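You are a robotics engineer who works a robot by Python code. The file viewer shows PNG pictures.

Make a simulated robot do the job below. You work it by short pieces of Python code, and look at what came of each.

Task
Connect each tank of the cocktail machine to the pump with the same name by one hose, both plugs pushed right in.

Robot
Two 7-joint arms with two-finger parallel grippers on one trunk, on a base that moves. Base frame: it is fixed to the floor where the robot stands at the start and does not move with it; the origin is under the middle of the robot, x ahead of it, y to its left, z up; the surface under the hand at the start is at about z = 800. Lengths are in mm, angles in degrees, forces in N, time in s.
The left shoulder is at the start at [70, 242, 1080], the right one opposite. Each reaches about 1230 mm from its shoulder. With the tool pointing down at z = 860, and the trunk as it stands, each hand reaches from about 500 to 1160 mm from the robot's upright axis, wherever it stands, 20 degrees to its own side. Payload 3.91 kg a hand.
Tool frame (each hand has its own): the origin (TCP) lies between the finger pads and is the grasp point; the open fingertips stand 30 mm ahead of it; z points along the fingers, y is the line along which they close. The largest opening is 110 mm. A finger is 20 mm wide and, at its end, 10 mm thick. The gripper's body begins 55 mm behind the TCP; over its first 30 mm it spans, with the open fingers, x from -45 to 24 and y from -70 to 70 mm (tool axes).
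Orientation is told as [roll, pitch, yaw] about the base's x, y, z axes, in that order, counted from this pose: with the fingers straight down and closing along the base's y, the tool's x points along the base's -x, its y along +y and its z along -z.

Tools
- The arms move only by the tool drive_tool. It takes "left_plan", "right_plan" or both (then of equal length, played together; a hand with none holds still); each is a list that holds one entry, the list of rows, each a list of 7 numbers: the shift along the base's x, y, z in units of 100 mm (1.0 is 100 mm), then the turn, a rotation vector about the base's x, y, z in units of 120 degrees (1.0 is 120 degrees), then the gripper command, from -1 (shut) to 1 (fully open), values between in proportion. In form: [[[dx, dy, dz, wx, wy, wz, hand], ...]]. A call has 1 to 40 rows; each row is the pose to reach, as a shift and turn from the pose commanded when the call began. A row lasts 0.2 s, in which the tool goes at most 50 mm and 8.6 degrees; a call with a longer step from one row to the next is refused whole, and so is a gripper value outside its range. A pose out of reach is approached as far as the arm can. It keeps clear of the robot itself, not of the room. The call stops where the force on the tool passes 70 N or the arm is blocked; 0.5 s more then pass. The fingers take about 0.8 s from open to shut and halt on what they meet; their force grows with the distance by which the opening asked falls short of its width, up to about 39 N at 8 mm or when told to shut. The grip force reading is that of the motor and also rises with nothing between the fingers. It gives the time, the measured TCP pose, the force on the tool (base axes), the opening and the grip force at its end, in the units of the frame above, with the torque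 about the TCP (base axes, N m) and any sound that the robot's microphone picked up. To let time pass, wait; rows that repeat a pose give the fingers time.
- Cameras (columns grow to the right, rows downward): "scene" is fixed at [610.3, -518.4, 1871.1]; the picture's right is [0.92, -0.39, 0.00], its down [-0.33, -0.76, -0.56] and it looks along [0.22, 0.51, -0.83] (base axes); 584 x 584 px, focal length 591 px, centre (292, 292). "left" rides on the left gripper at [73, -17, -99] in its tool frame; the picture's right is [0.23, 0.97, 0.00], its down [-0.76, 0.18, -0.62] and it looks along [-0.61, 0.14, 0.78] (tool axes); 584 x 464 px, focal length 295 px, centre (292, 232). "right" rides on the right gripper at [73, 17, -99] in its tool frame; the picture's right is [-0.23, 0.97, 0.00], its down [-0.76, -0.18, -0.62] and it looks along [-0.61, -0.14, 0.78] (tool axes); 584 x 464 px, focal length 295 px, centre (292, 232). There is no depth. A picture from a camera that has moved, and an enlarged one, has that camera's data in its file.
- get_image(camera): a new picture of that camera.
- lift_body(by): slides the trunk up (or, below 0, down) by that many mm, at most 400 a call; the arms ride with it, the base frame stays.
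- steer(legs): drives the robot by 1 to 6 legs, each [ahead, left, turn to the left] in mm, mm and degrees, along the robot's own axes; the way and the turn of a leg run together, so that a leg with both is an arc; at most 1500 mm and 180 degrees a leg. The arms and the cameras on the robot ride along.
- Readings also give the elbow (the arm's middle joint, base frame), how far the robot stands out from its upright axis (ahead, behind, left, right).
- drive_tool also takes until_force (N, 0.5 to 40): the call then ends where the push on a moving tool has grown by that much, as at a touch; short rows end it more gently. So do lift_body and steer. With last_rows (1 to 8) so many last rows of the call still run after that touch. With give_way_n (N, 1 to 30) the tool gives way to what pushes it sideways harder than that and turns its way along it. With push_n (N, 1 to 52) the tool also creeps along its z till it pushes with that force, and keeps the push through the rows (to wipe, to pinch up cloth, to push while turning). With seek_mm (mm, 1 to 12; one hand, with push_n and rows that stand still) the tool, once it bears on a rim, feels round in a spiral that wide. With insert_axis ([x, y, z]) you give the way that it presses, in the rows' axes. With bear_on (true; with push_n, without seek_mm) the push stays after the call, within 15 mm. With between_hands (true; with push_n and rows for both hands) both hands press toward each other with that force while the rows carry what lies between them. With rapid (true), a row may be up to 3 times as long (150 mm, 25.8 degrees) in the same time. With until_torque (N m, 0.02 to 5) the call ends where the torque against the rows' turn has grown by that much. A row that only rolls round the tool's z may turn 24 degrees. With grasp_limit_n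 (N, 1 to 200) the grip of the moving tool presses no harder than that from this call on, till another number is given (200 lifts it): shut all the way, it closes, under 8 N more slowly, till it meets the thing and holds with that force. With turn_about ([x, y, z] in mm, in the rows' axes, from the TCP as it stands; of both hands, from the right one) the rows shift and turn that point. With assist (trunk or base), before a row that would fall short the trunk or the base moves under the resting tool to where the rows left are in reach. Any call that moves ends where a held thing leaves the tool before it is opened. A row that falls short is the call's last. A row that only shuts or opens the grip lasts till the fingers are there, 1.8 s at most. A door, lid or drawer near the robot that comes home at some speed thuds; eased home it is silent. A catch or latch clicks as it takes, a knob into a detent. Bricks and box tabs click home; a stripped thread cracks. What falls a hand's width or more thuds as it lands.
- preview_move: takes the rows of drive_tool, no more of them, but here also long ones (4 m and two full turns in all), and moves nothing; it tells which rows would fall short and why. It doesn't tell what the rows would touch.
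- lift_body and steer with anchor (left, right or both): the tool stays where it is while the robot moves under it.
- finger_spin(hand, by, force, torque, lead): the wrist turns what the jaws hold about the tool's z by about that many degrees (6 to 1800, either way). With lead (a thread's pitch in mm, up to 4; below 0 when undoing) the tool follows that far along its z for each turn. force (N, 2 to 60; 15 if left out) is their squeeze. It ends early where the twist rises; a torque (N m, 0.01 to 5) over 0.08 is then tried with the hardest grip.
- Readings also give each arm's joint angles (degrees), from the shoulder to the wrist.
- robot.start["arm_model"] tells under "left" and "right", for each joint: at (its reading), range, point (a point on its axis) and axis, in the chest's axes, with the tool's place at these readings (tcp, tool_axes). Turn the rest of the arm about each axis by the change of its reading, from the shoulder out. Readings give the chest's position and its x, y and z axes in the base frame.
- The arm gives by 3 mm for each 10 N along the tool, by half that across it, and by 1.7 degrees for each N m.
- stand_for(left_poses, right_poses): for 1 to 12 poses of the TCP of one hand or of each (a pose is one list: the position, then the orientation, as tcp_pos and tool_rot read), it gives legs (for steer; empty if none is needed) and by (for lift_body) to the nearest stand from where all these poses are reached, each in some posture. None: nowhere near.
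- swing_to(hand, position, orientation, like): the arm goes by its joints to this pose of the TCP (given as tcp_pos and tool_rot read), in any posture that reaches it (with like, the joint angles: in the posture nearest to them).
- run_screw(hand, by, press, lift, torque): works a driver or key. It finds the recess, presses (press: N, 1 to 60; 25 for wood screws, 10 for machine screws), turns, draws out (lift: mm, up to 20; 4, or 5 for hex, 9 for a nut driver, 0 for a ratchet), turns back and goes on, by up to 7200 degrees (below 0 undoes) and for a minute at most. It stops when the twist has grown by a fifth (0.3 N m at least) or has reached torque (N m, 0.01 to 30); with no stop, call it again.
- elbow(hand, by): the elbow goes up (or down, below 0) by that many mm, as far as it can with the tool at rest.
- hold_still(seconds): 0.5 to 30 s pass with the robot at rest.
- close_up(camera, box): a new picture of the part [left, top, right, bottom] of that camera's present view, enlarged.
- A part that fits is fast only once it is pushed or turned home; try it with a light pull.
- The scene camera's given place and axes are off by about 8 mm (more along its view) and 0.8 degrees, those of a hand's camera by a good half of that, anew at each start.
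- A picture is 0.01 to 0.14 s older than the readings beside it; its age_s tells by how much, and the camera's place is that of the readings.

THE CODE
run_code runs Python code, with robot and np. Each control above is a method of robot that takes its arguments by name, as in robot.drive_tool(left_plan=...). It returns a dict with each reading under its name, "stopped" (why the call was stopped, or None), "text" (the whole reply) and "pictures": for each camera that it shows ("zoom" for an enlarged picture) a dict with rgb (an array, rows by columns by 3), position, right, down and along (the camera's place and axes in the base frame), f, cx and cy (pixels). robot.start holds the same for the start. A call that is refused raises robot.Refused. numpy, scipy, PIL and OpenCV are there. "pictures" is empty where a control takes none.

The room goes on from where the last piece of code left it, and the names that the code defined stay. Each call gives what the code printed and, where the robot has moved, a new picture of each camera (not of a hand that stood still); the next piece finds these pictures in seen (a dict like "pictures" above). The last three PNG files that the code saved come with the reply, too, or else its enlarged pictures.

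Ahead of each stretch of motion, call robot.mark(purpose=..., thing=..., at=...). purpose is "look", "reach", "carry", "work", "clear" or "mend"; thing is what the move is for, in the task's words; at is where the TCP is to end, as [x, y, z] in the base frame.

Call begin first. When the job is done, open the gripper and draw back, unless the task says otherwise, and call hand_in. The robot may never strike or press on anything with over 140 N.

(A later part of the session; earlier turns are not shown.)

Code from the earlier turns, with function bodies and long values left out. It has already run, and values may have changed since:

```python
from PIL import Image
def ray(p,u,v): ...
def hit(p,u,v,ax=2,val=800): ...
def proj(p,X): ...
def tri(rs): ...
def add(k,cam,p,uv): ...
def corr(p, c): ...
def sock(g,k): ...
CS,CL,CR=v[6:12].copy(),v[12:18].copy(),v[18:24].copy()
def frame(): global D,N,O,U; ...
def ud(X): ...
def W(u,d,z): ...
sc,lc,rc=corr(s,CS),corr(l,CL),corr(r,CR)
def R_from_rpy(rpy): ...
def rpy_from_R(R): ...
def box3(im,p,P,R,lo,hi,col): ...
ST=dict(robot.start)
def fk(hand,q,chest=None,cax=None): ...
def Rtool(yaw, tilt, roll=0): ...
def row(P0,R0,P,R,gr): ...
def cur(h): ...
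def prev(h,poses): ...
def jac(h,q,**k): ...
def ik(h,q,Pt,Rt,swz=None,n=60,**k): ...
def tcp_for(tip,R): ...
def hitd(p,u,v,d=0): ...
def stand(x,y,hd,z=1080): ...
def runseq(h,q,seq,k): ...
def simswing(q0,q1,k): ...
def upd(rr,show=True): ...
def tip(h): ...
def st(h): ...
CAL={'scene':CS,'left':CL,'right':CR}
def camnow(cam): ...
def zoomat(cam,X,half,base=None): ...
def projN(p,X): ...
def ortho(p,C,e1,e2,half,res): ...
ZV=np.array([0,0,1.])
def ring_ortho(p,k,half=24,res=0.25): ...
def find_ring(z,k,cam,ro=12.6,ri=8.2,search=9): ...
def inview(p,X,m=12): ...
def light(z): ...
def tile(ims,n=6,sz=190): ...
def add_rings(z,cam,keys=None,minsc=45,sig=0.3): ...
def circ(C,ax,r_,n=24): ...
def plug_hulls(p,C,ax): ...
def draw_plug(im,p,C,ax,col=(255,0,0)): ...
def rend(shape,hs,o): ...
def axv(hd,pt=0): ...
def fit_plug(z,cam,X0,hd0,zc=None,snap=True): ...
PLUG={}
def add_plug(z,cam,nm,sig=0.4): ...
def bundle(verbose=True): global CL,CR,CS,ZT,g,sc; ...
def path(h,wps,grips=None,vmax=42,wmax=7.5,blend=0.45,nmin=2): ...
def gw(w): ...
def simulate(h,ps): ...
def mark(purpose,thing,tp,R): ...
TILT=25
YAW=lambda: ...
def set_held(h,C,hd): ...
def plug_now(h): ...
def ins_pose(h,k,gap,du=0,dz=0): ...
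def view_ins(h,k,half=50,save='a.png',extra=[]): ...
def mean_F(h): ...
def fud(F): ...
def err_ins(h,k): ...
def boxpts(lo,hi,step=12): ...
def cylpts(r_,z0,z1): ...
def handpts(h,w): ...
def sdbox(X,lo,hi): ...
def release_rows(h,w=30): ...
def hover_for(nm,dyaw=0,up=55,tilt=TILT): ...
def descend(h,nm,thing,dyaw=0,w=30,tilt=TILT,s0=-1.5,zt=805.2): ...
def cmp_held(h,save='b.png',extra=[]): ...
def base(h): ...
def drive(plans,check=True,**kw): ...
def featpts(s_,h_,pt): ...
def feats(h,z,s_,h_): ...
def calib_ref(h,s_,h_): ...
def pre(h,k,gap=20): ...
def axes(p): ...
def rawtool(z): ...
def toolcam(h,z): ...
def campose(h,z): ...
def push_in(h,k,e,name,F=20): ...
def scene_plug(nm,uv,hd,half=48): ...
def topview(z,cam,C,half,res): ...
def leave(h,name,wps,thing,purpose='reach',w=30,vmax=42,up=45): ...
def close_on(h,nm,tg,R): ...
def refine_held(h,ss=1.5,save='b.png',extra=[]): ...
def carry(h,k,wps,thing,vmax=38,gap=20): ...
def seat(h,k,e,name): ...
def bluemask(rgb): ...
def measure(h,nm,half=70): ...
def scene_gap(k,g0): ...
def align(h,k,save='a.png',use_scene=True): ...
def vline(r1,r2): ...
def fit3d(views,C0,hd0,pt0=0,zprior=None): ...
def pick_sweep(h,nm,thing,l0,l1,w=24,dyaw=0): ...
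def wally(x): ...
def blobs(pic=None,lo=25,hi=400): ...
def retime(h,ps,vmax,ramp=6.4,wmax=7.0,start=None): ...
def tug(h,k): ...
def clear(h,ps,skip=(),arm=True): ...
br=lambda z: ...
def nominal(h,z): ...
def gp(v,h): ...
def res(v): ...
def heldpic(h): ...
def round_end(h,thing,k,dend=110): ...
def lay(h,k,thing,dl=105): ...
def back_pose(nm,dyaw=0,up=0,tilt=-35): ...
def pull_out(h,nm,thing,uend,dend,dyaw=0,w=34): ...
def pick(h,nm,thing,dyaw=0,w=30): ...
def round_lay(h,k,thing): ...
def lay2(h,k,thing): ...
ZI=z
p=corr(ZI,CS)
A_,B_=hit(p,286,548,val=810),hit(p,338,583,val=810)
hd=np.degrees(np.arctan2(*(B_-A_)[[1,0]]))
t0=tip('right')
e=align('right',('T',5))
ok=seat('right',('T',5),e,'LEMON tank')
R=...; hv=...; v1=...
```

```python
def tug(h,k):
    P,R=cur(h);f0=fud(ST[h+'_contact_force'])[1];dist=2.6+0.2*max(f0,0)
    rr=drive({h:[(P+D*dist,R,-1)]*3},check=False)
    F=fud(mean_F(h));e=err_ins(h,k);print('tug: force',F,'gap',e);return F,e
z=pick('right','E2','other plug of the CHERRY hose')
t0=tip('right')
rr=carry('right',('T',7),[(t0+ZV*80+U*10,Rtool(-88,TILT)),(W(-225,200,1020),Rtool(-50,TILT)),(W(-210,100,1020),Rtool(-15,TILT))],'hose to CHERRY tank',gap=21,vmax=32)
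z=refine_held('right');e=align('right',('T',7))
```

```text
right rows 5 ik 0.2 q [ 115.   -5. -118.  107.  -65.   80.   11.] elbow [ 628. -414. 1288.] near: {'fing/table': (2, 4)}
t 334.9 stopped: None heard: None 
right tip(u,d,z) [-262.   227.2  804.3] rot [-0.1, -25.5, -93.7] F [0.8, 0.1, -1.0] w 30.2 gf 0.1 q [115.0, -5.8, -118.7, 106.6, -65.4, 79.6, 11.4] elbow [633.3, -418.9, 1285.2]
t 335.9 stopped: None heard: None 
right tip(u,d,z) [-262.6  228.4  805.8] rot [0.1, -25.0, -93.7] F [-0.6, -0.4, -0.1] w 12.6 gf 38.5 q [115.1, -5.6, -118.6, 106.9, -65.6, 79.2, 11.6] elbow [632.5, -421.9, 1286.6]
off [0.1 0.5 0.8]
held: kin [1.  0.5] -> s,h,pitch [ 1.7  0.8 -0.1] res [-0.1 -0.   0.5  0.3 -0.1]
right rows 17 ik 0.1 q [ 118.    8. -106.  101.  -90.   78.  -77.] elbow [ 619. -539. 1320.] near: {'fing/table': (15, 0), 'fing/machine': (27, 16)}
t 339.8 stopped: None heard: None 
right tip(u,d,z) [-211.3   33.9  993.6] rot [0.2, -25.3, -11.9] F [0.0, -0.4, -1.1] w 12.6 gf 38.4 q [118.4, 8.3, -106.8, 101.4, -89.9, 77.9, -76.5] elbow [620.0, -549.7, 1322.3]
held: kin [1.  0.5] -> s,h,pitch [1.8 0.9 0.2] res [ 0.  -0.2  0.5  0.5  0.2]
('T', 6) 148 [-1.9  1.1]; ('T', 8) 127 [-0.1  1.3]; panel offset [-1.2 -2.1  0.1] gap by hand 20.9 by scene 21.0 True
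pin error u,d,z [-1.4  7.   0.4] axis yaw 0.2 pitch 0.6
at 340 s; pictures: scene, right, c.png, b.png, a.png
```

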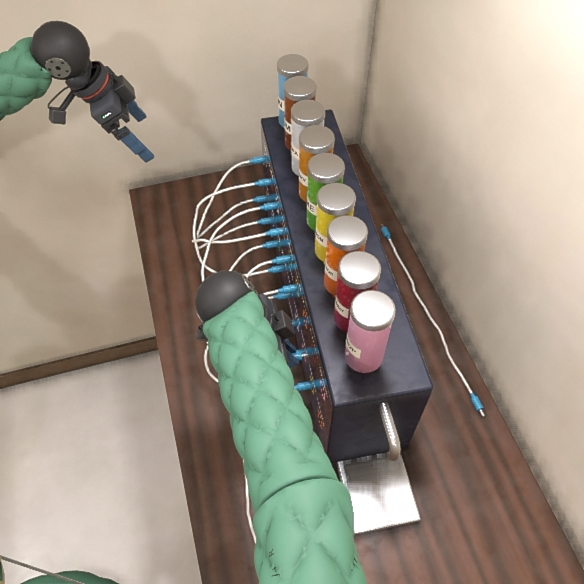

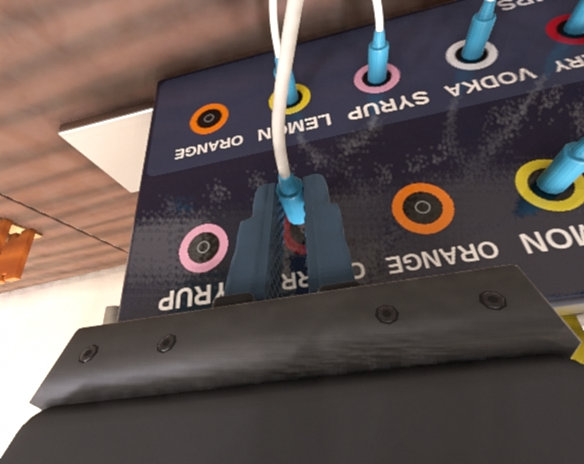

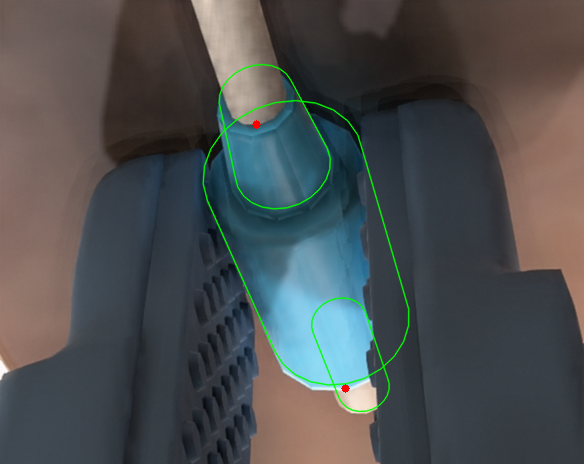

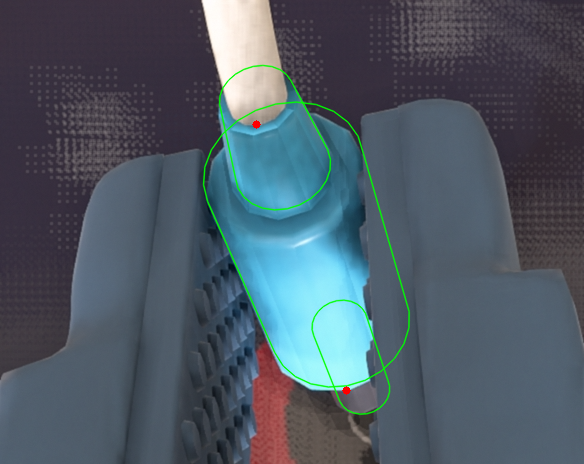

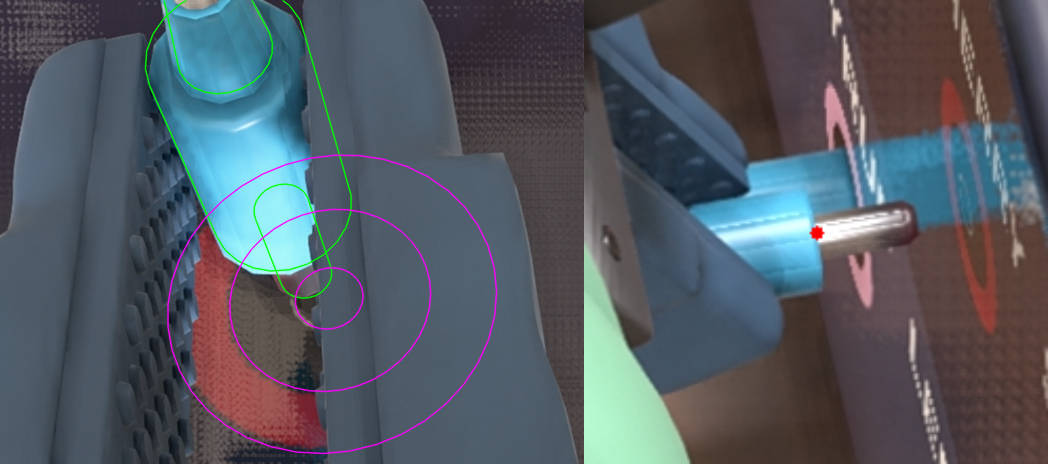

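```python
e[0]+=0.3;e[2]+=0.3
ok=seat('right',('T',7),e,'CHERRY tank')
if ok:
    hv,R=back_pose('G2',dyaw=-10,up=45)
    clear('right',[(tcp_for(back_pose('G2',dyaw=-10)[0],R),R,gw(38))],arm=False)
    wI=[(W(-440,90,1010),Rtool(-35,15)),(W(-580,-100,980),Rtool(-72,-15)),(W(-450,-300,890),Rtool(-103,-35)),(hv,R)]
    rr=leave('right','CHERRY tank',wI,'hose for ORANGE',w=38)
    v1=measure('right','G2');Image.fromarray(v1).save('a.png')
```

```text
t 342.6 stopped: stopped in row 11 (right hand): the force on the tool changed by as much as was asked; the heard: snap 
right tip(u,d,z) [-210.7   13.3  993.9] rot [-0.1, -24.6, -11.9] F [-4.3, -1.1, -0.2] w 12.6 gf 38.9 q [117.4, 8.4, -106.9, 98.8, -89.7, 77.9, -79.1] elbow [624.5, -551.2, 1314.4]
front face vs socket [-1.  -1.7  1.6] F [-2.   4.  -0.2]
t 343.3 stopped: None heard: None 
right tip(u,d,z) [-210.7   13.4  993.7] rot [0.3, -25.2, -12.3] F [4.2, -3.4, -0.1] w 12.6 gf 39.0 q [117.6, 8.4, -107.0, 99.2, -90.3, 77.8, -78.3] elbow [624.0, -550.4, 1315.3]
tug: force [-1.6 -3.5 -1.1] gap [-1.1 -1.6  1.5]
SEATED ('T', 7)
right rows 1 ik 0 q [ 118.    8. -107.   99.  -90.   78.  -78.] elbow  near: {'body/bwall': (4, 0), 'cam/bwall': (14, 0), 'fing/table': (1, 0), 'fing/bwall': (18, 0)}
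right rows 24 ik 0.3 q [  94.   16. -104.   54.  -54.   55.  -47.] elbow [ 668. -610. 1105.] near: {'fing/machine': (15, 0), 'fing/tanks': (40, 0), 'fing/plug': (8, 0), 'body/bwall': (4, 23), 'cam/bwall': (14, 23), 'arm/bwall': (14, 23), 'fing/bwall': (18, 23)}
Traceback (most recent call last):
  File "code85", line 8, in <module>
    rr=leave('right','CHERRY tank',wI,'hose for ORANGE',w=38)
  File "code33", line 7, in leave
    if bad: raise RuntimeError(bad)
            ^^^^^^^^^^^^^^^^^^^^^^^
RuntimeError: {('body', 'bwall'): (4, 23)}
at 343 s; pictures: scene, right
```

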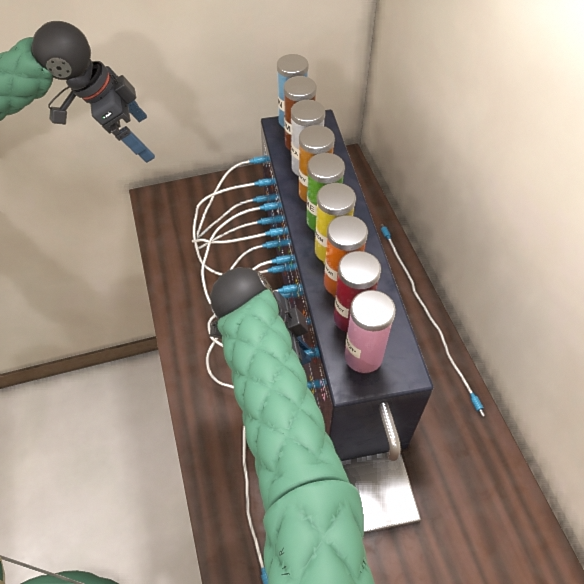

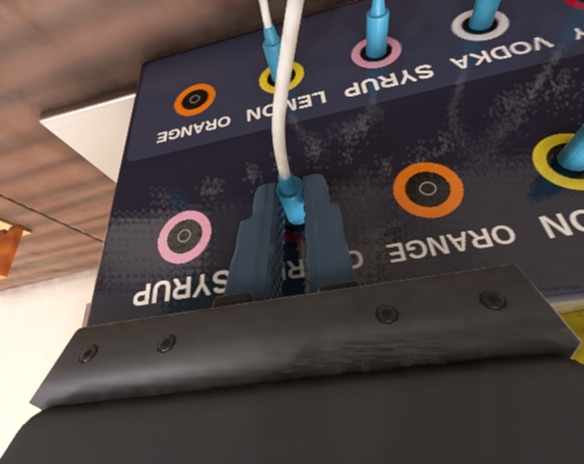

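```python
def back_pose(nm,dyaw=0,up=0,tilt=-35,off=0):
    C,hd=PLUG[nm];R=Rtool(hd+dyaw,tilt);a=axv(hd+dyaw);t_=C-a*5-np.cross(ZV,a)*off;t_[2]=807.2+up;return t_,R
hv,R=back_pose('G2',dyaw=-18,up=45,off=15)
clear('right',[(tcp_for(back_pose('G2',dyaw=-18,off=13)[0],R),R,gw(60))],arm=False)
wI=[(W(-440,90,1010),Rtool(-35,15)),(W(-585,-100,980),Rtool(-72,-15)),(W(-450,-285,890),Rtool(-105,-35)),(hv,R)]
t0=tip('right');P,R0=base('right')
ps=path('right',[(t0-R0[:,2]*45+D*10,R0)]+wI,[gw(30)]+[gw(60)]*4);best=clear('right',ps+[(tcp_for(back_pose('G2',dyaw=-18,off=13)[0],R),R,gw(60))])
if min(v_[0] for k_,v_ in best.items() if v_[1]>1 and k_!=('fing','table'))>=14:
    rr=leave('right','CHERRY tank',wI,'hose for ORANGE',w=60)
    v1=measure('right','G2');Image.fromarray(v1).save('a.png')
```

```text
right rows 1 ik 0 q [ 118.    8. -107.   99.  -90.   78.  -78.] elbow  near: {'body/bwall': (21, 0), 'cam/bwall': (24, 0), 'fing/table': (1, 0), 'fing/bwall': (21, 0)}
right rows 25 ik 0.3 q [  94.   17. -108.   60.  -58.   46.  -35.] elbow [ 665. -623. 1100.] near: {'fing/machine': (15, 0), 'fing/tanks': (40, 0), 'fing/plug': (4, 0), 'body/bwall': (21, 24), 'cam/bwall': (24, 24), 'fing/bwall': (21, 24), 'fing/table': (1, 24), 'arm/bwall': (43, 24)}
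right rows 24 ik 0.3 q [  96.   17. -107.   61.  -58.   48.  -34.] elbow [ 662. -627. 1125.] near: {'fing/machine': (15, 0), 'fing/tanks': (40, 0), 'fing/plug': (8, 0), 'body/bwall': (23, 23), 'cam/bwall': (26, 23), 'fing/bwall': (23, 23)}
t 344.8 stopped: None heard: None 
right tip(u,d,z) [-211.1   13.4  993.6] rot [0.3, -25.1, -12.1] F [0.0, -0.2, -0.8] w 30.4 gf 0.0 q [117.5, 8.5, -106.9, 99.2, -90.3, 77.7, -78.5] elbow [623.2, -549.7, 1315.1]
t 350.5 stopped: None heard: None 
right tip(u,d,z) [-270.8 -302.1  851. ] rot [0.2, 34.5, -113.2] F [0.1, 0.6, -1.2] w 59.5 gf 0.1 q [96.4, 17.4, -107.0, 61.7, -59.3, 48.6, -32.9] elbow [662.3, -634.6, 1122.6]
G2 right was [-280.7 -316.6  807. ] -95.3 cam [-277.5 -319.6  807. ] -95.4 cost 0.032 cmd-cam [1.4 0.7 1.8] read-cam [1.2 2.3 1.1]
at 351 s; pictures: scene, right, a.png
```

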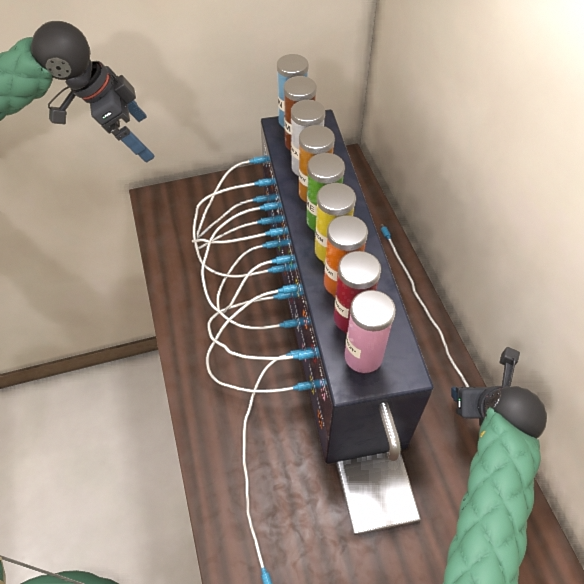

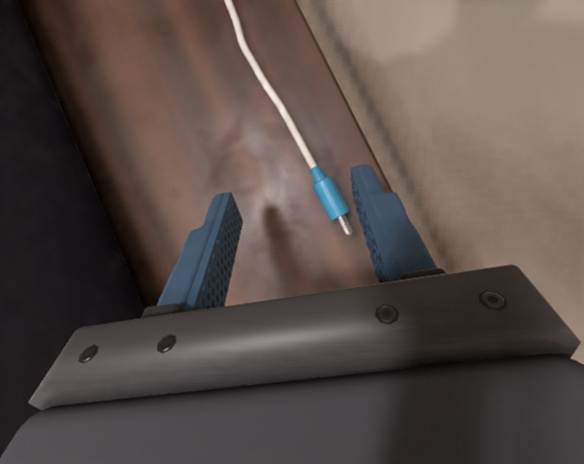

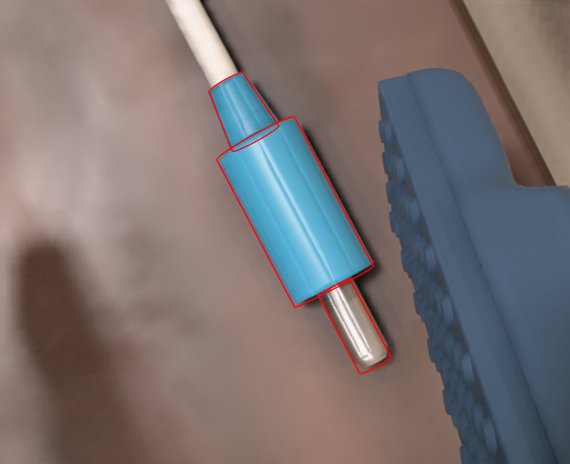

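```python
_bp=back_pose
def back_pose(nm,dyaw=0,up=0,tilt=-35,off=13): return _bp(nm,dyaw,up,tilt,off)
PLUG['G2']=(PLUG['G2'][0]+axv(-95)*1.5+D*0.8,PLUG['G2'][1])
rr=pull_out('right','G2','hose for ORANGE',-475,-285,dyaw=-18,w=60)
v1=measure('right','G2');Image.fromarray(v1).save('a.png')
```

```text
right rows 4 ik 0.2 q [  93.   17. -107.   60.  -59.   47.  -35.] elbow [ 667. -621. 1099.] near: {'body/bwall': (18, 2), 'cam/bwall': (21, 2), 'fing/table': (1, 3), 'fing/bwall': (18, 3), 'arm/bwall': (41, 3)}
t 352.8 stopped: None heard: None 
right tip(u,d,z) [-269.4 -308.1  809. ] rot [0.0, 34.8, -113.7] F [0.1, -0.6, 0.5] w 13.0 gf 38.7 q [93.4, 16.6, -106.9, 59.7, -60.0, 46.9, -34.1] elbow [665.7, -623.8, 1094.6]
right rows 9 ik 0.1 q [  91.   35. -102.   70.  -55.   59.  -59.] elbow [ 605. -777. 1083.] near: {'body/bwall': (18, 0), 'cam/bwall': (21, 0), 'fing/table': (2, 8), 'fing/bwall': (40, 0), 'arm/bwall': (41, 1)}
t 355.6 stopped: None heard: None 
right tip(u,d,z) [-471.2 -284.3  807.1] rot [0.3, 34.7, -97.0] F [0.0, 0.2, -0.1] w 31.7 gf 0.2 q [91.6, 34.5, -102.3, 70.6, -55.6, 57.6, -58.6] elbow [605.0, -783.1, 1080.4]
right rows 10 ik 0.3 q [ 105.   10. -127.   59.  -75.   89.  -42.] elbow [ 662. -571. 1200.] near: {'fing/table': (8, 0)}
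t 358.4 stopped: None heard: None 
right tip(u,d,z) [-460.9 -283.7  843.7] rot [0.1, -25.0, -97.1] F [-0.1, -0.1, 0.1] w 30.3 gf 0.2 q [105.6, 10.8, -126.4, 59.9, -75.8, 88.9, -41.1] elbow [662.6, -579.8, 1198.2]
G2 right was [-475. -285.  807.] -97 cam [-479.1 -285.4  807. ] -96.6 cost 0.118 cmd-cam [ 0.6  0.8 -0.4] read-cam [ 0.8  2.3 -1.3]
at 358 s; pictures: scene, right, a.png
```

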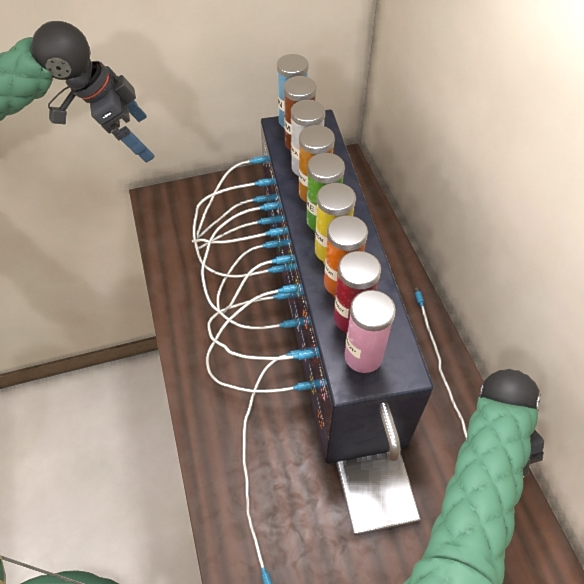

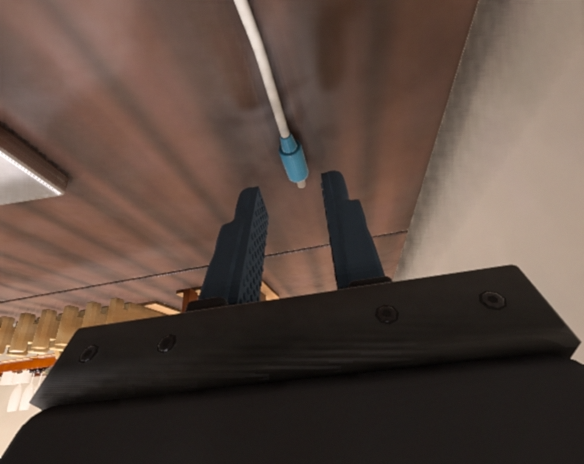

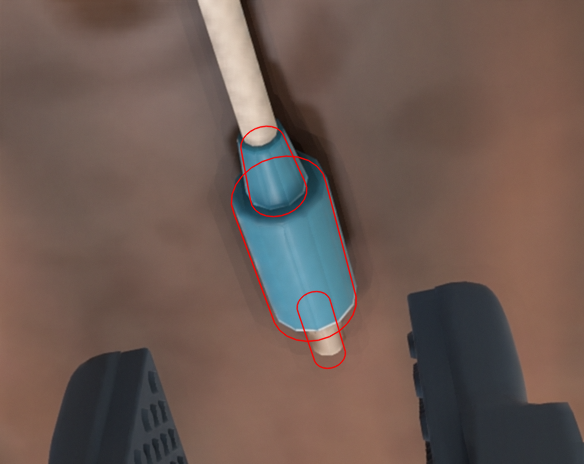

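```python
z=pick('right','G2','hose for ORANGE')
round_lay('right',('P',8),'hose to ORANGE pump')
rr=lay2('right',('P',8),'hose to ORANGE pump')
print([(round(u_),round(v_),n_,ud(hit(sc,u_,v_,val=810))) for u_,v_,n_ in blobs(lo=12) if v_>430])
z=refine_held('right');e=align('right',('P',8))
```

```text
right rows 4 ik 0.1 q [ 104.   12. -127.   60.  -77.   87.  -41.] elbow [ 664. -580. 1181.] near: {'fing/table': (2, 3)}
t 359.5 stopped: None heard: None 
right tip(u,d,z) [-476.7 -283.4  806. ] rot [-0.2, -25.6, -96.6] F [1.0, 0.0, -0.3] w 30.3 gf 0.0 q [103.6, 11.7, -127.2, 60.6, -77.4, 87.0, -40.9] elbow [664.1, -587.5, 1179.3]
t 360.6 stopped: None heard: None 
right tip(u,d,z) [-477.7 -286.7  804.3] rot [0.0, -25.0, -96.5] F [0.2, -0.4, -0.1] w 12.3 gf 38.6 q [103.5, 11.8, -127.0, 60.4, -77.4, 86.6, -41.1] elbow [665.0, -587.7, 1177.7]
off [-0.4 -1.3 -0.7]
held: kin [0.3 1.7] -> s,h,pitch [ 0.5  1.6 -0.2] res [-0.1  0.1  0.1 -0.  -0.2]
right rows 26 ik 0.2 q [ 144.   46. -116.  116.  -86.   83.  -99.] elbow [ 387. -866. 1388.] near: {'fing/table': (3, 0), 'arm/bwall': (45, 1)}
t 366.3 stopped: None heard: None 
right tip(u,d,z) [-608.3  -40.1 1218.2] rot [-0.1, -35.1, -18.0] F [-0.4, -0.8, -0.5] w 12.3 gf 38.7 q [142.9, 46.4, -115.4, 116.3, -87.4, 83.5, -98.1] elbow [392.5, -874.8, 1385.3]
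right rows 26 ik 0.2 q [ 117.   11. -118.  110.  -97.   68.  -69.] elbow [ 621. -570. 1307.] near: {'body/plug': (20, 25), 'fing/machine': (27, 25), 'body/machine': (37, 25), 'fing/plug': (44, 25)}
t 371.9 stopped: None heard: None 
right tip(u,d,z) [-280.2   35.3  872.6] rot [0.0, -25.3, -11.8] F [-0.2, -0.3, 0.1] w 12.3 gf 39.0 q [116.7, 11.1, -117.9, 110.4, -97.9, 68.3, -68.7] elbow [628.8, -579.5, 1301.3]
[(266, 577, 100, array([-506.9,  139.8,  810. ]))]
held: kin [0.3 1.7] -> s,h,pitch [0.4 1.9 0.6] res [ 0.2 -0.3  0.   0.3  0.6]
('P', 7) 79 [-2.   1.3]; panel offset [-1.6 -0.9  0.8] gap by hand 23.2 by scene 24.1 True
pin error u,d,z [ 0.4 10.   0.7] axis yaw 0.3 pitch 0.9
at 372 s; pictures: scene, right, c.png, b.png, a.png
```

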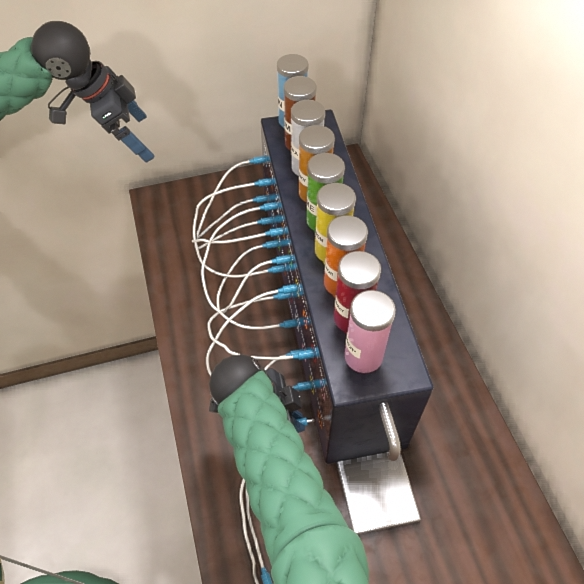

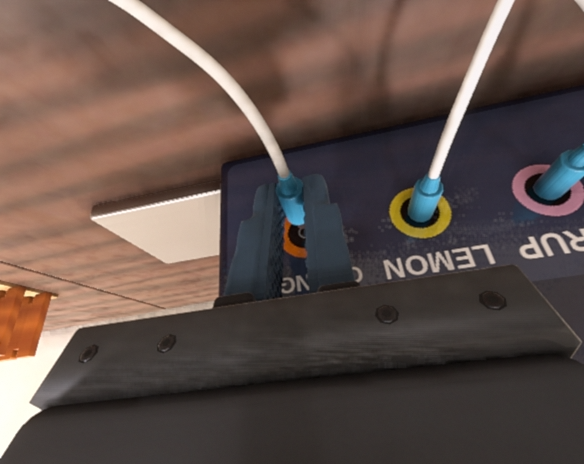

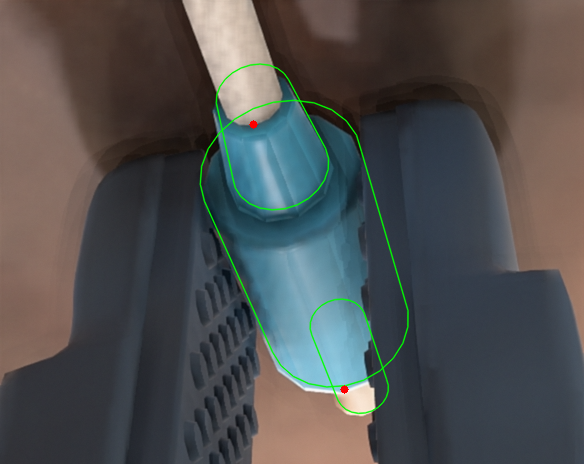

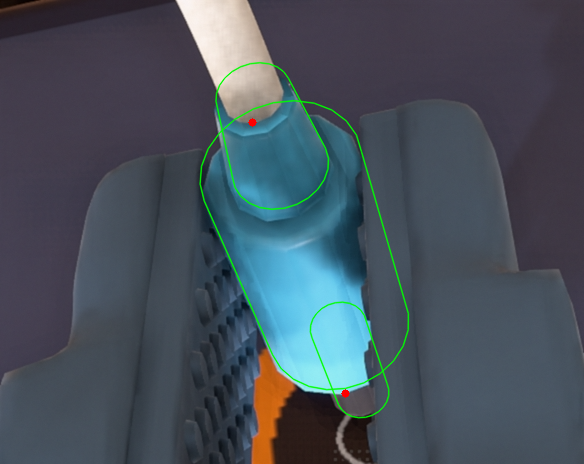

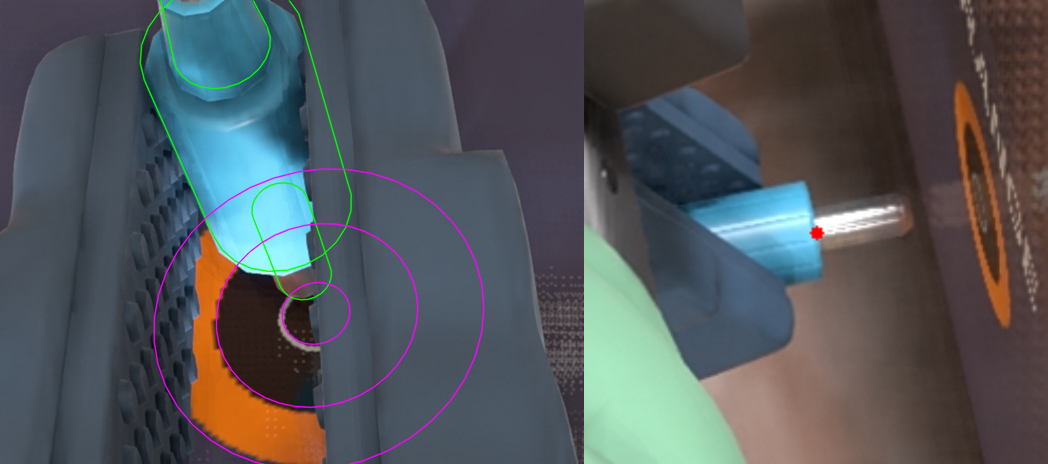

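```python
e[0]+=0.2;e[2]+=0.1
ok=seat('right',('P',8),e,'ORANGE pump')
if ok:
    z=robot.close_up(camera='scene',box=[210,474,320,584])['pictures']['zoom'];Image.fromarray(z['rgb']).save('b.png')
    R=Rtool(-88,TILT);hv=W(-590,130,915)
    rr=leave('right','ORANGE pump',[(W(-440,115,940),Rtool(-50,TILT)),(hv,R)],'other plug of the ORANGE hose')
    p=corr(seen['right'] if False else camnow('right'),CAL['right'])
    for u_,v_,n_ in blobs(p,lo=60,hi=3000): print(round(u_),round(v_),n_,ud(hit(p,u_,v_,val=807)))
```

```text
t 375.0 stopped: stopped in row 11 (right hand): the force on the tool changed by as much as was asked; the heard: snap 
right tip(u,d,z) [-279.8   11.5  870.9] rot [0.5, -24.5, -11.4] F [-2.6, 3.4, -0.1] w 12.3 gf 38.9 q [115.7, 12.2, -117.8, 108.0, -97.4, 67.5, -72.2] elbow [628.4, -586.7, 1291.3]
front face vs socket [ 0.  -2.1  0.1] F [ 2.8  3.2 -0.1]
t 375.6 stopped: None heard: None 
right tip(u,d,z) [-280.4    9.7  871.5] rot [0.3, -25.6, -11.8] F [6.0, 1.6, 1.2] w 12.3 gf 39.4 q [116.0, 11.7, -118.1, 108.3, -98.6, 67.9, -70.8] elbow [629.1, -586.8, 1294.2]
tug: force [ 1.9 -5.6  1. ] gap [-0.7 -3.9  1. ]
SEATED ('P', 8)
right rows 13 ik 0.3 q [ 129.   33. -127.  131.  -75.   85.   -8.] elbow [ 515. -766. 1361.] near: {'body/machine': (21, 0), 'body/plug': (13, 0), 'fing/machine': (11, 0), 'fing/plug': (7, 0)}
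t 377.3 stopped: None heard: None 
right tip(u,d,z) [-280.5    9.8  871.6] rot [0.1, -25.6, -11.7] F [-0.3, -0.5, 0.0] w 30.3 gf 0.1 q [115.9, 11.7, -118.1, 108.2, -98.3, 68.0, -71.0] elbow [627.1, -584.4, 1295.2]
t 380.3 stopped: None heard: None 
right tip(u,d,z) [-588.1  132.9  916.2] rot [-0.1, -25.3, -88.3] F [0.1, 0.5, -0.2] w 30.3 gf 0.1 q [129.2, 32.4, -127.1, 130.8, -75.6, 84.9, -7.7] elbow [521.1, -773.1, 1358.2]
312 123 488 [-641.2  105.8  807. ]
at 380 s; pictures: scene, right, b.png
```

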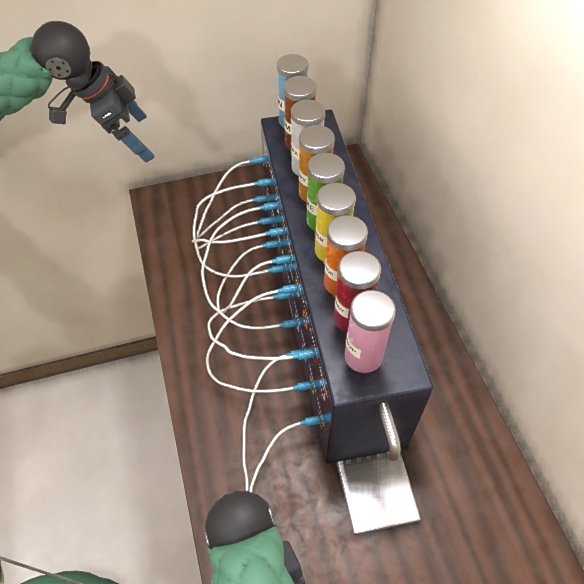

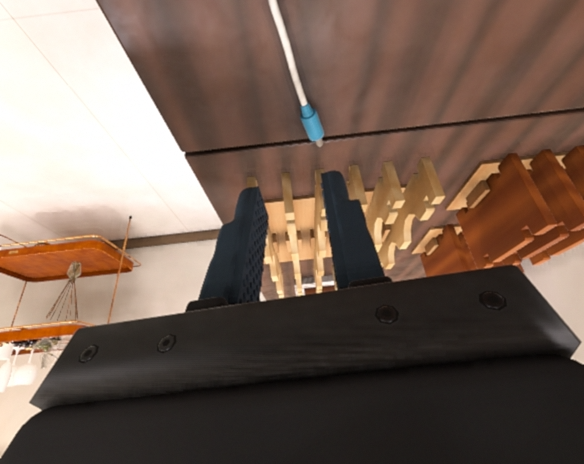

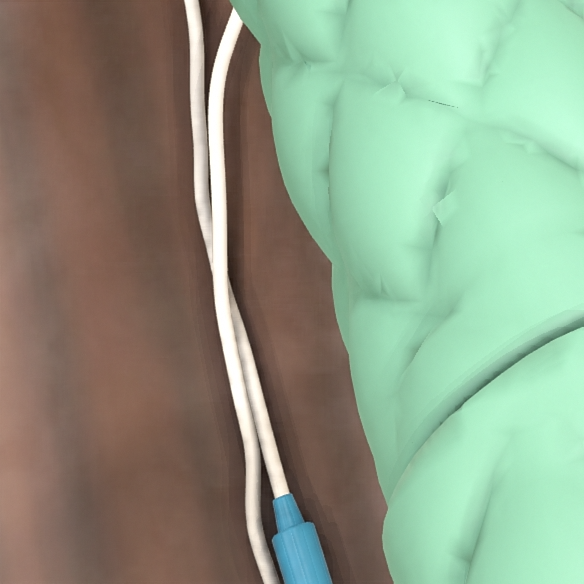

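```python
def tug(h,k):
    P,R=cur(h);f0=fud(ST[h+'_contact_force'])[1];dist=2.3+0.2*max(f0,0)
    rr=drive({h:[(P+D*dist,R,-1)]*3},check=False)
    F=fud(mean_F(h));e=err_ins(h,k);print('tug: force',F,'gap',e);return F,e
PLUG['G1']=(W(-643,105,807),-84);v1=measure('right','G1',60)
p=corr(camnow('right'),CAL['right'])
for uv in [(322,170),(355,166),(390,163),(288,174)]: print('rack front',ud(hit(p,*uv,val=800)),ud(hit(p,*uv,val=830)))
hv,R=hover_for('G1',up=40);mark('reach','other plug of the ORANGE hose',hv,R)
drive({'right':path('right',[(hv,R)],vmax=30)})
v1=measure('right','G1');Image.fromarray(v1).save('a.png')
z=pick('right','G1','other plug of the ORANGE hose')
t0=tip('right')
rr=carry('right',('T',6),[(t0+ZV*70+U*30,Rtool(-82,TILT)),(W(-440,115,1010),Rtool(-55,TILT)),(W(-260,105,1065),Rtool(-25,TILT)),(W(-143,88,1030),Rtool(-12,TILT))],'hose to ORANGE tank',gap=21,vmax=36)
z=refine_held('right');e=align('right',('T',6))
```

```text
G1 right was [-643.  105.  807.] -84 cam [-643.1  105.   807. ] -80.1 cost 0.077 cmd-cam [ 2.7  0.8 -0.6] read-cam [1.1 2.6 0.2]
rack front [-712.4   87.   800. ] [-675.1   96.   830. ]
rack front [-708.6   51.6  800. ] [-671.8   65.8  830. ]
rack front [-706.5   13.6  800. ] [-670.    33.5  830. ]
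rack front [-716.2  123.7  800. ] [-678.3  127.2  830. ]
t 381.9 stopped: None heard: None 
right tip(u,d,z) [-633.   110.1  845.3] rot [-0.4, -25.4, -80.5] F [-0.6, 1.0, 0.2] w 30.3 gf 0.1 q [119.9, 39.5, -127.0, 132.4, -89.9, 87.3, -13.7] elbow [529.3, -826.0, 1274.0]
G1 right was [-642.6  104.   807. ] -80.1 cam [-643.6  104.6  807. ] -80.5 cost 0.111 cmd-cam [ 1.8  1.8 -0.1] read-cam [ 0.6  1.2 -1.4]
right rows 4 ik 0.2 q [ 117.   40. -129.  132.  -94.   85.  -13.] elbow [ 533. -825. 1255.] near: {'fing/table': (2, 3)}
t 383.3 stopped: None heard: None 
right tip(u,d,z) [-640.3  104.6  806.5] rot [-0.5, -25.2, -80.2] F [-0.5, -0.2, -0.2] w 30.3 gf 0.0 q [113.8, 41.4, -125.7, 131.9, -95.4, 88.6, -13.3] elbow [535.9, -839.3, 1226.8]
t 385.0 stopped: None heard: None 
right tip(u,d,z) [-641.3  104.6  804.7] rot [-0.1, -25.3, -80.7] F [-2.2, -0.4, 3.4] w 12.1 gf 38.8 q [113.5, 41.4, -125.7, 131.9, -95.8, 88.4, -12.7] elbow [538.0, -841.2, 1227.3]
off [ 0.  -0.1 -0.3]
held: kin [0.9 1.4] -> s,h,pitch [1.  1.4 0. ] res [ 0.  -0.   0.1  0.1  0. ]
right rows 20 ik 0.2 q [ 114.    1. -103.   92.  -91.   82.  -78.] elbow [ 635. -478. 1289.] near: {'fing/table': (15, 0), 'fing/machine': (26, 19), 'fing/plug': (44, 19)}
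t 390.1 stopped: None heard: None 
right tip(u,d,z) [-141.4   33.9  994.1] rot [0.0, -25.1, -12.2] F [0.9, -0.2, 1.2] w 12.1 gf 39.1 q [113.8, 1.9, -102.6, 92.8, -91.8, 82.3, -77.5] elbow [638.0, -489.2, 1286.4]
held: kin [0.9 1.4] -> s,h,pitch [1.2 1.6 0.1] res [ 0.  -0.1  0.2  0.2  0.1]
('T', 5) 84 [-1.6  1.8]; ('T', 7) 64 [-0.8  1.9]; panel offset [-1.3 -0.9  1.3] gap by hand 21.5 by scene 21.6 True
pin error u,d,z [-1.4  7.6  1. ] axis yaw -0.2 pitch 0.4
at 390 s; pictures: scene, right, c.png, b.png, a.png
```

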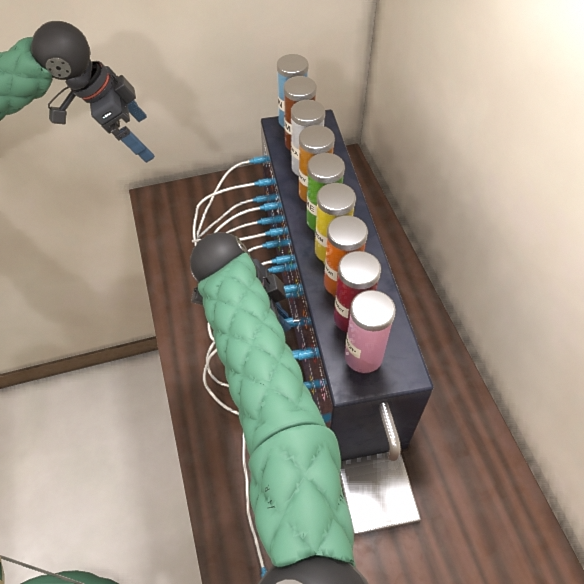

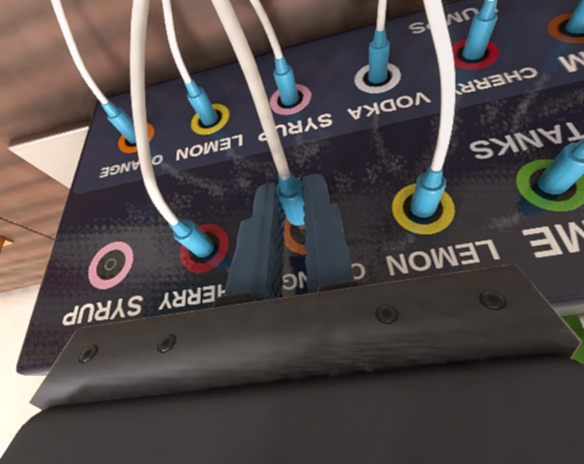

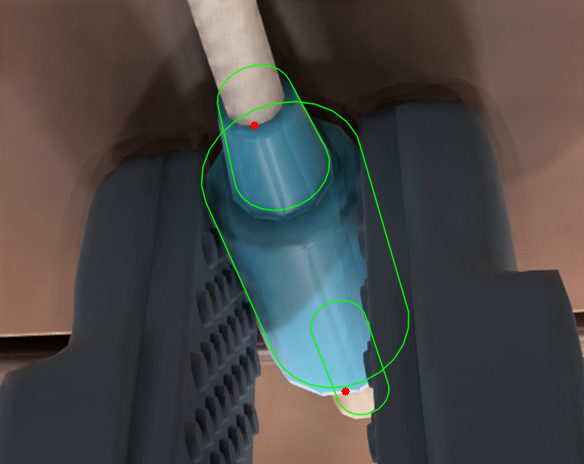

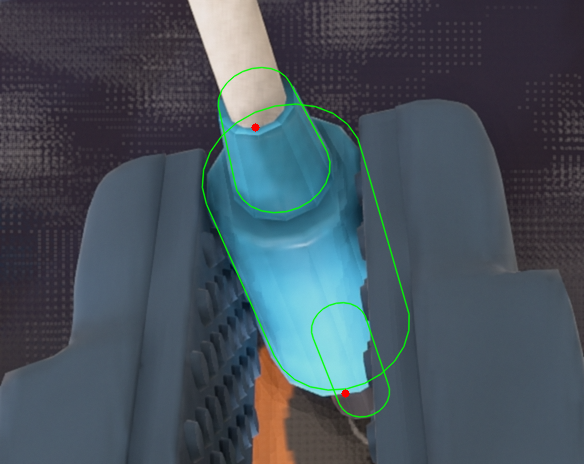

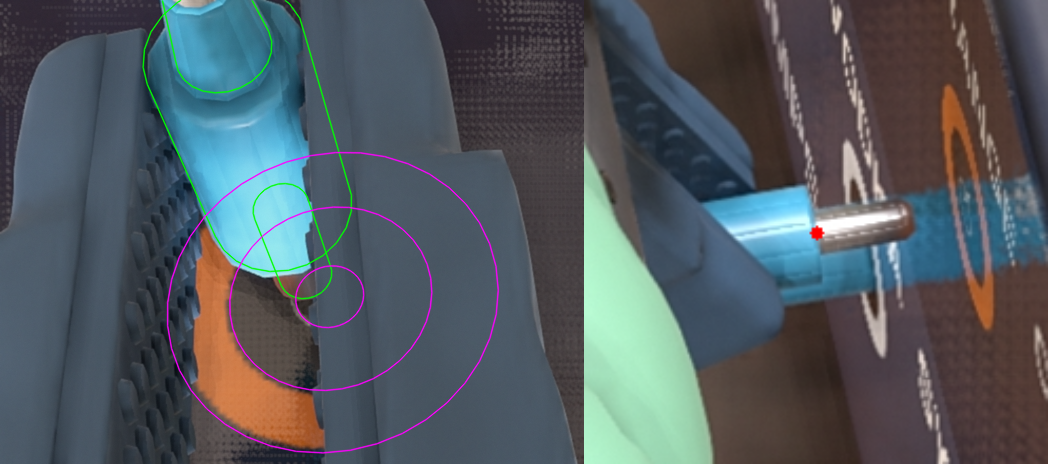

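```python
e[0]+=0.3;e[2]+=0.2
ok=seat('right',('T',6),e,'ORANGE tank')
if ok:
    PLUG['H1']=(W(-513,139,807),-88);hv,R=hover_for('H1')
    rr=leave('right','ORANGE tank',[(W(-340,125,1045),Rtool(-45,TILT)),(W(-490,142,935),Rtool(-80,TILT)),(hv,R)],'other plug of the SYRUP hose')
    v1=measure('right','H1',80);Image.fromarray(v1).save('a.png')
```

```text
t 393.0 stopped: stopped in row 11 (right hand): the force on the tool changed by as much as was asked; the heard: snap 
right tip(u,d,z) [-139.4   12.3  992.3] rot [-0.4, -24.6, -11.8] F [-4.7, 2.2, 3.0] w 12.1 gf 38.6 q [112.9, 1.9, -102.7, 90.1, -91.6, 82.2, -80.4] elbow [641.6, -489.8, 1281.8]
front face vs socket [ 0.4 -2.1  0.6] F [1.2 5.1 3. ]
t 393.7 stopped: None heard: None 
right tip(u,d,z) [-140.9   12.9  990.4] rot [0.3, -25.6, -11.8] F [9.4, 2.9, 1.4] w 12.1 gf 39.1 q [113.2, 2.2, -102.9, 91.0, -92.7, 81.6, -79.6] elbow [638.0, -488.9, 1281.1]
tug: force [ 4.3 -6.5  3.2] gap [-1.1 -1.5 -1. ]
SEATED ('T', 6)
right rows 14 ik 0.3 q [ 115.   26. -117.  126.  -79.   90.    0.] elbow [ 598. -703. 1280.] near: {'body/machine': (44, 0), 'fing/machine': (14, 0), 'fing/tanks': (39, 0), 'fing/plug': (7, 0)}
t 395.3 stopped: None heard: None 
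right tip(u,d,z) [-140.9   13.   990.1] rot [0.1, -25.3, -11.6] F [0.2, 0.3, 0.4] w 30.1 gf 0.1 q [113.1, 2.1, -102.9, 90.8, -92.6, 81.6, -80.0] elbow [638.8, -487.9, 1281.5]
t 398.7 stopped: None heard: None 
right tip(u,d,z) [-500.7  143.6  861.2] rot [0.2, -25.5, -88.1] F [-0.5, 0.1, -0.2] w 30.1 gf 0.1 q [114.9, 25.2, -117.1, 125.8, -79.9, 90.0, 1.0] elbow [601.9, -706.9, 1273.4]
H1 right was [-513.  139.  807.] -88 cam [-515.2  136.   807. ] -93.2 cost 0.102 cmd-cam [ 1.9  1.5 -0.9] read-cam [ 0.7  2.4 -1.5]
at 399 s; pictures: scene, right, a.png
```

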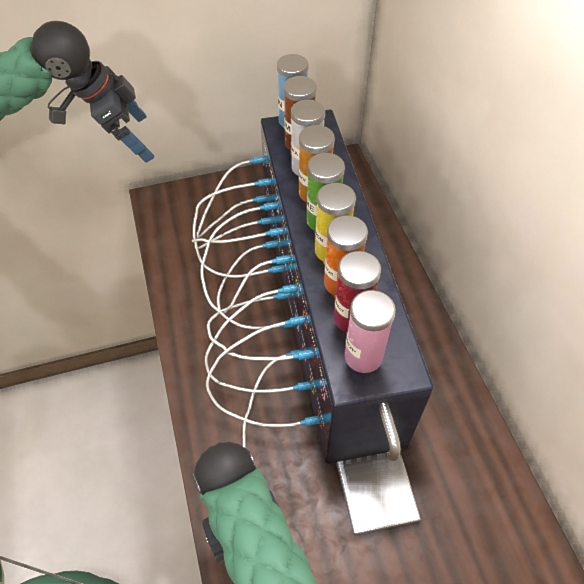

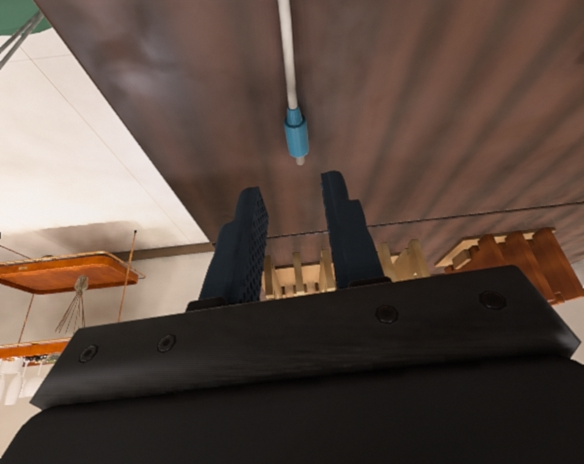

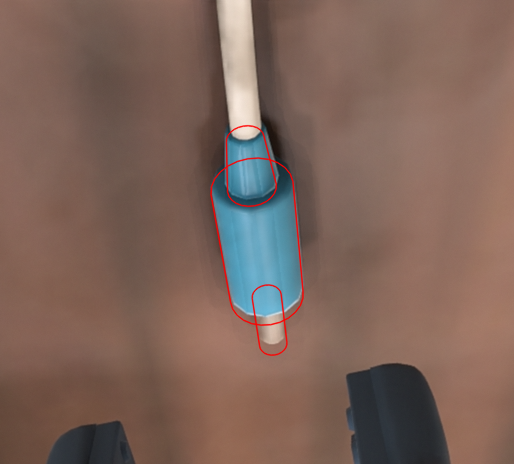

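```python
z=pick('right','H1','other plug of the SYRUP hose')
t0=tip('right')
rr=carry('right',('T',8),[(t0+ZV*70+U*25,Rtool(-88,TILT)),(W(-390,135,985),Rtool(-50,TILT)),(W(-295,95,1000),Rtool(-16,TILT))],'hose to SYRUP tank',gap=21,vmax=32)
z=refine_held('right');e=align('right',('T',8))
```

```text
right rows 5 ik 0.3 q [ 111.   26. -120.  124.  -83.   87.    5.] elbow [ 611. -707. 1241.] near: {'fing/table': (2, 4)}
t 400.1 stopped: None heard: None 
right tip(u,d,z) [-514.   134.5  806.3] rot [0.2, -25.1, -93.4] F [0.1, 0.6, -0.1] w 30.1 gf 0.0 q [111.0, 25.8, -120.5, 124.6, -83.3, 87.2, 5.6] elbow [614.3, -712.1, 1238.8]
t 401.0 stopped: None heard: None 
right tip(u,d,z) [-513.2  135.7  805.1] rot [0.1, -25.2, -93.4] F [0.1, -0.2, 0.0] w 12.0 gf 39.3 q [110.9, 25.6, -120.5, 124.5, -83.3, 87.2, 5.6] elbow [615.8, -709.3, 1235.6]
off [-0.2  0.1  0.1]
held: kin [0.9 1.4] -> s,h,pitch [-0.6  0.7 -0.6] res [-0.1  0.4 -1.  -1.  -0.6]
right rows 16 ik 0.2 q [ 115.   16. -104.  108.  -94.   82.  -76.] elbow [ 619. -614. 1299.] near: {'fing/table': (14, 0), 'fing/machine': (25, 15), 'fing/plug': (43, 15)}
t 404.8 stopped: None heard: None 
right tip(u,d,z) [-278.4   32.3  995.7] rot [0.2, -25.6, -12.1] F [0.1, 0.7, -0.1] w 12.0 gf 39.1 q [115.7, 16.0, -103.8, 108.5, -94.1, 81.6, -76.0] elbow [619.2, -620.7, 1296.5]
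held: kin [0.9 1.4] -> s,h,pitch [-0.7  0.9  0.2] res [ 0.1  0.1 -1.1 -0.7  0.2]
('T', 7) 63 [-1.4  1.8]; panel offset [-1.  -1.   1.2] gap by hand 19.7 by scene 21.0 True
pin error u,d,z [2.2 6.8 2.1] axis yaw 0.0 pitch 0.8
at 405 s; pictures: scene, right, c.png, b.png, a.png
```

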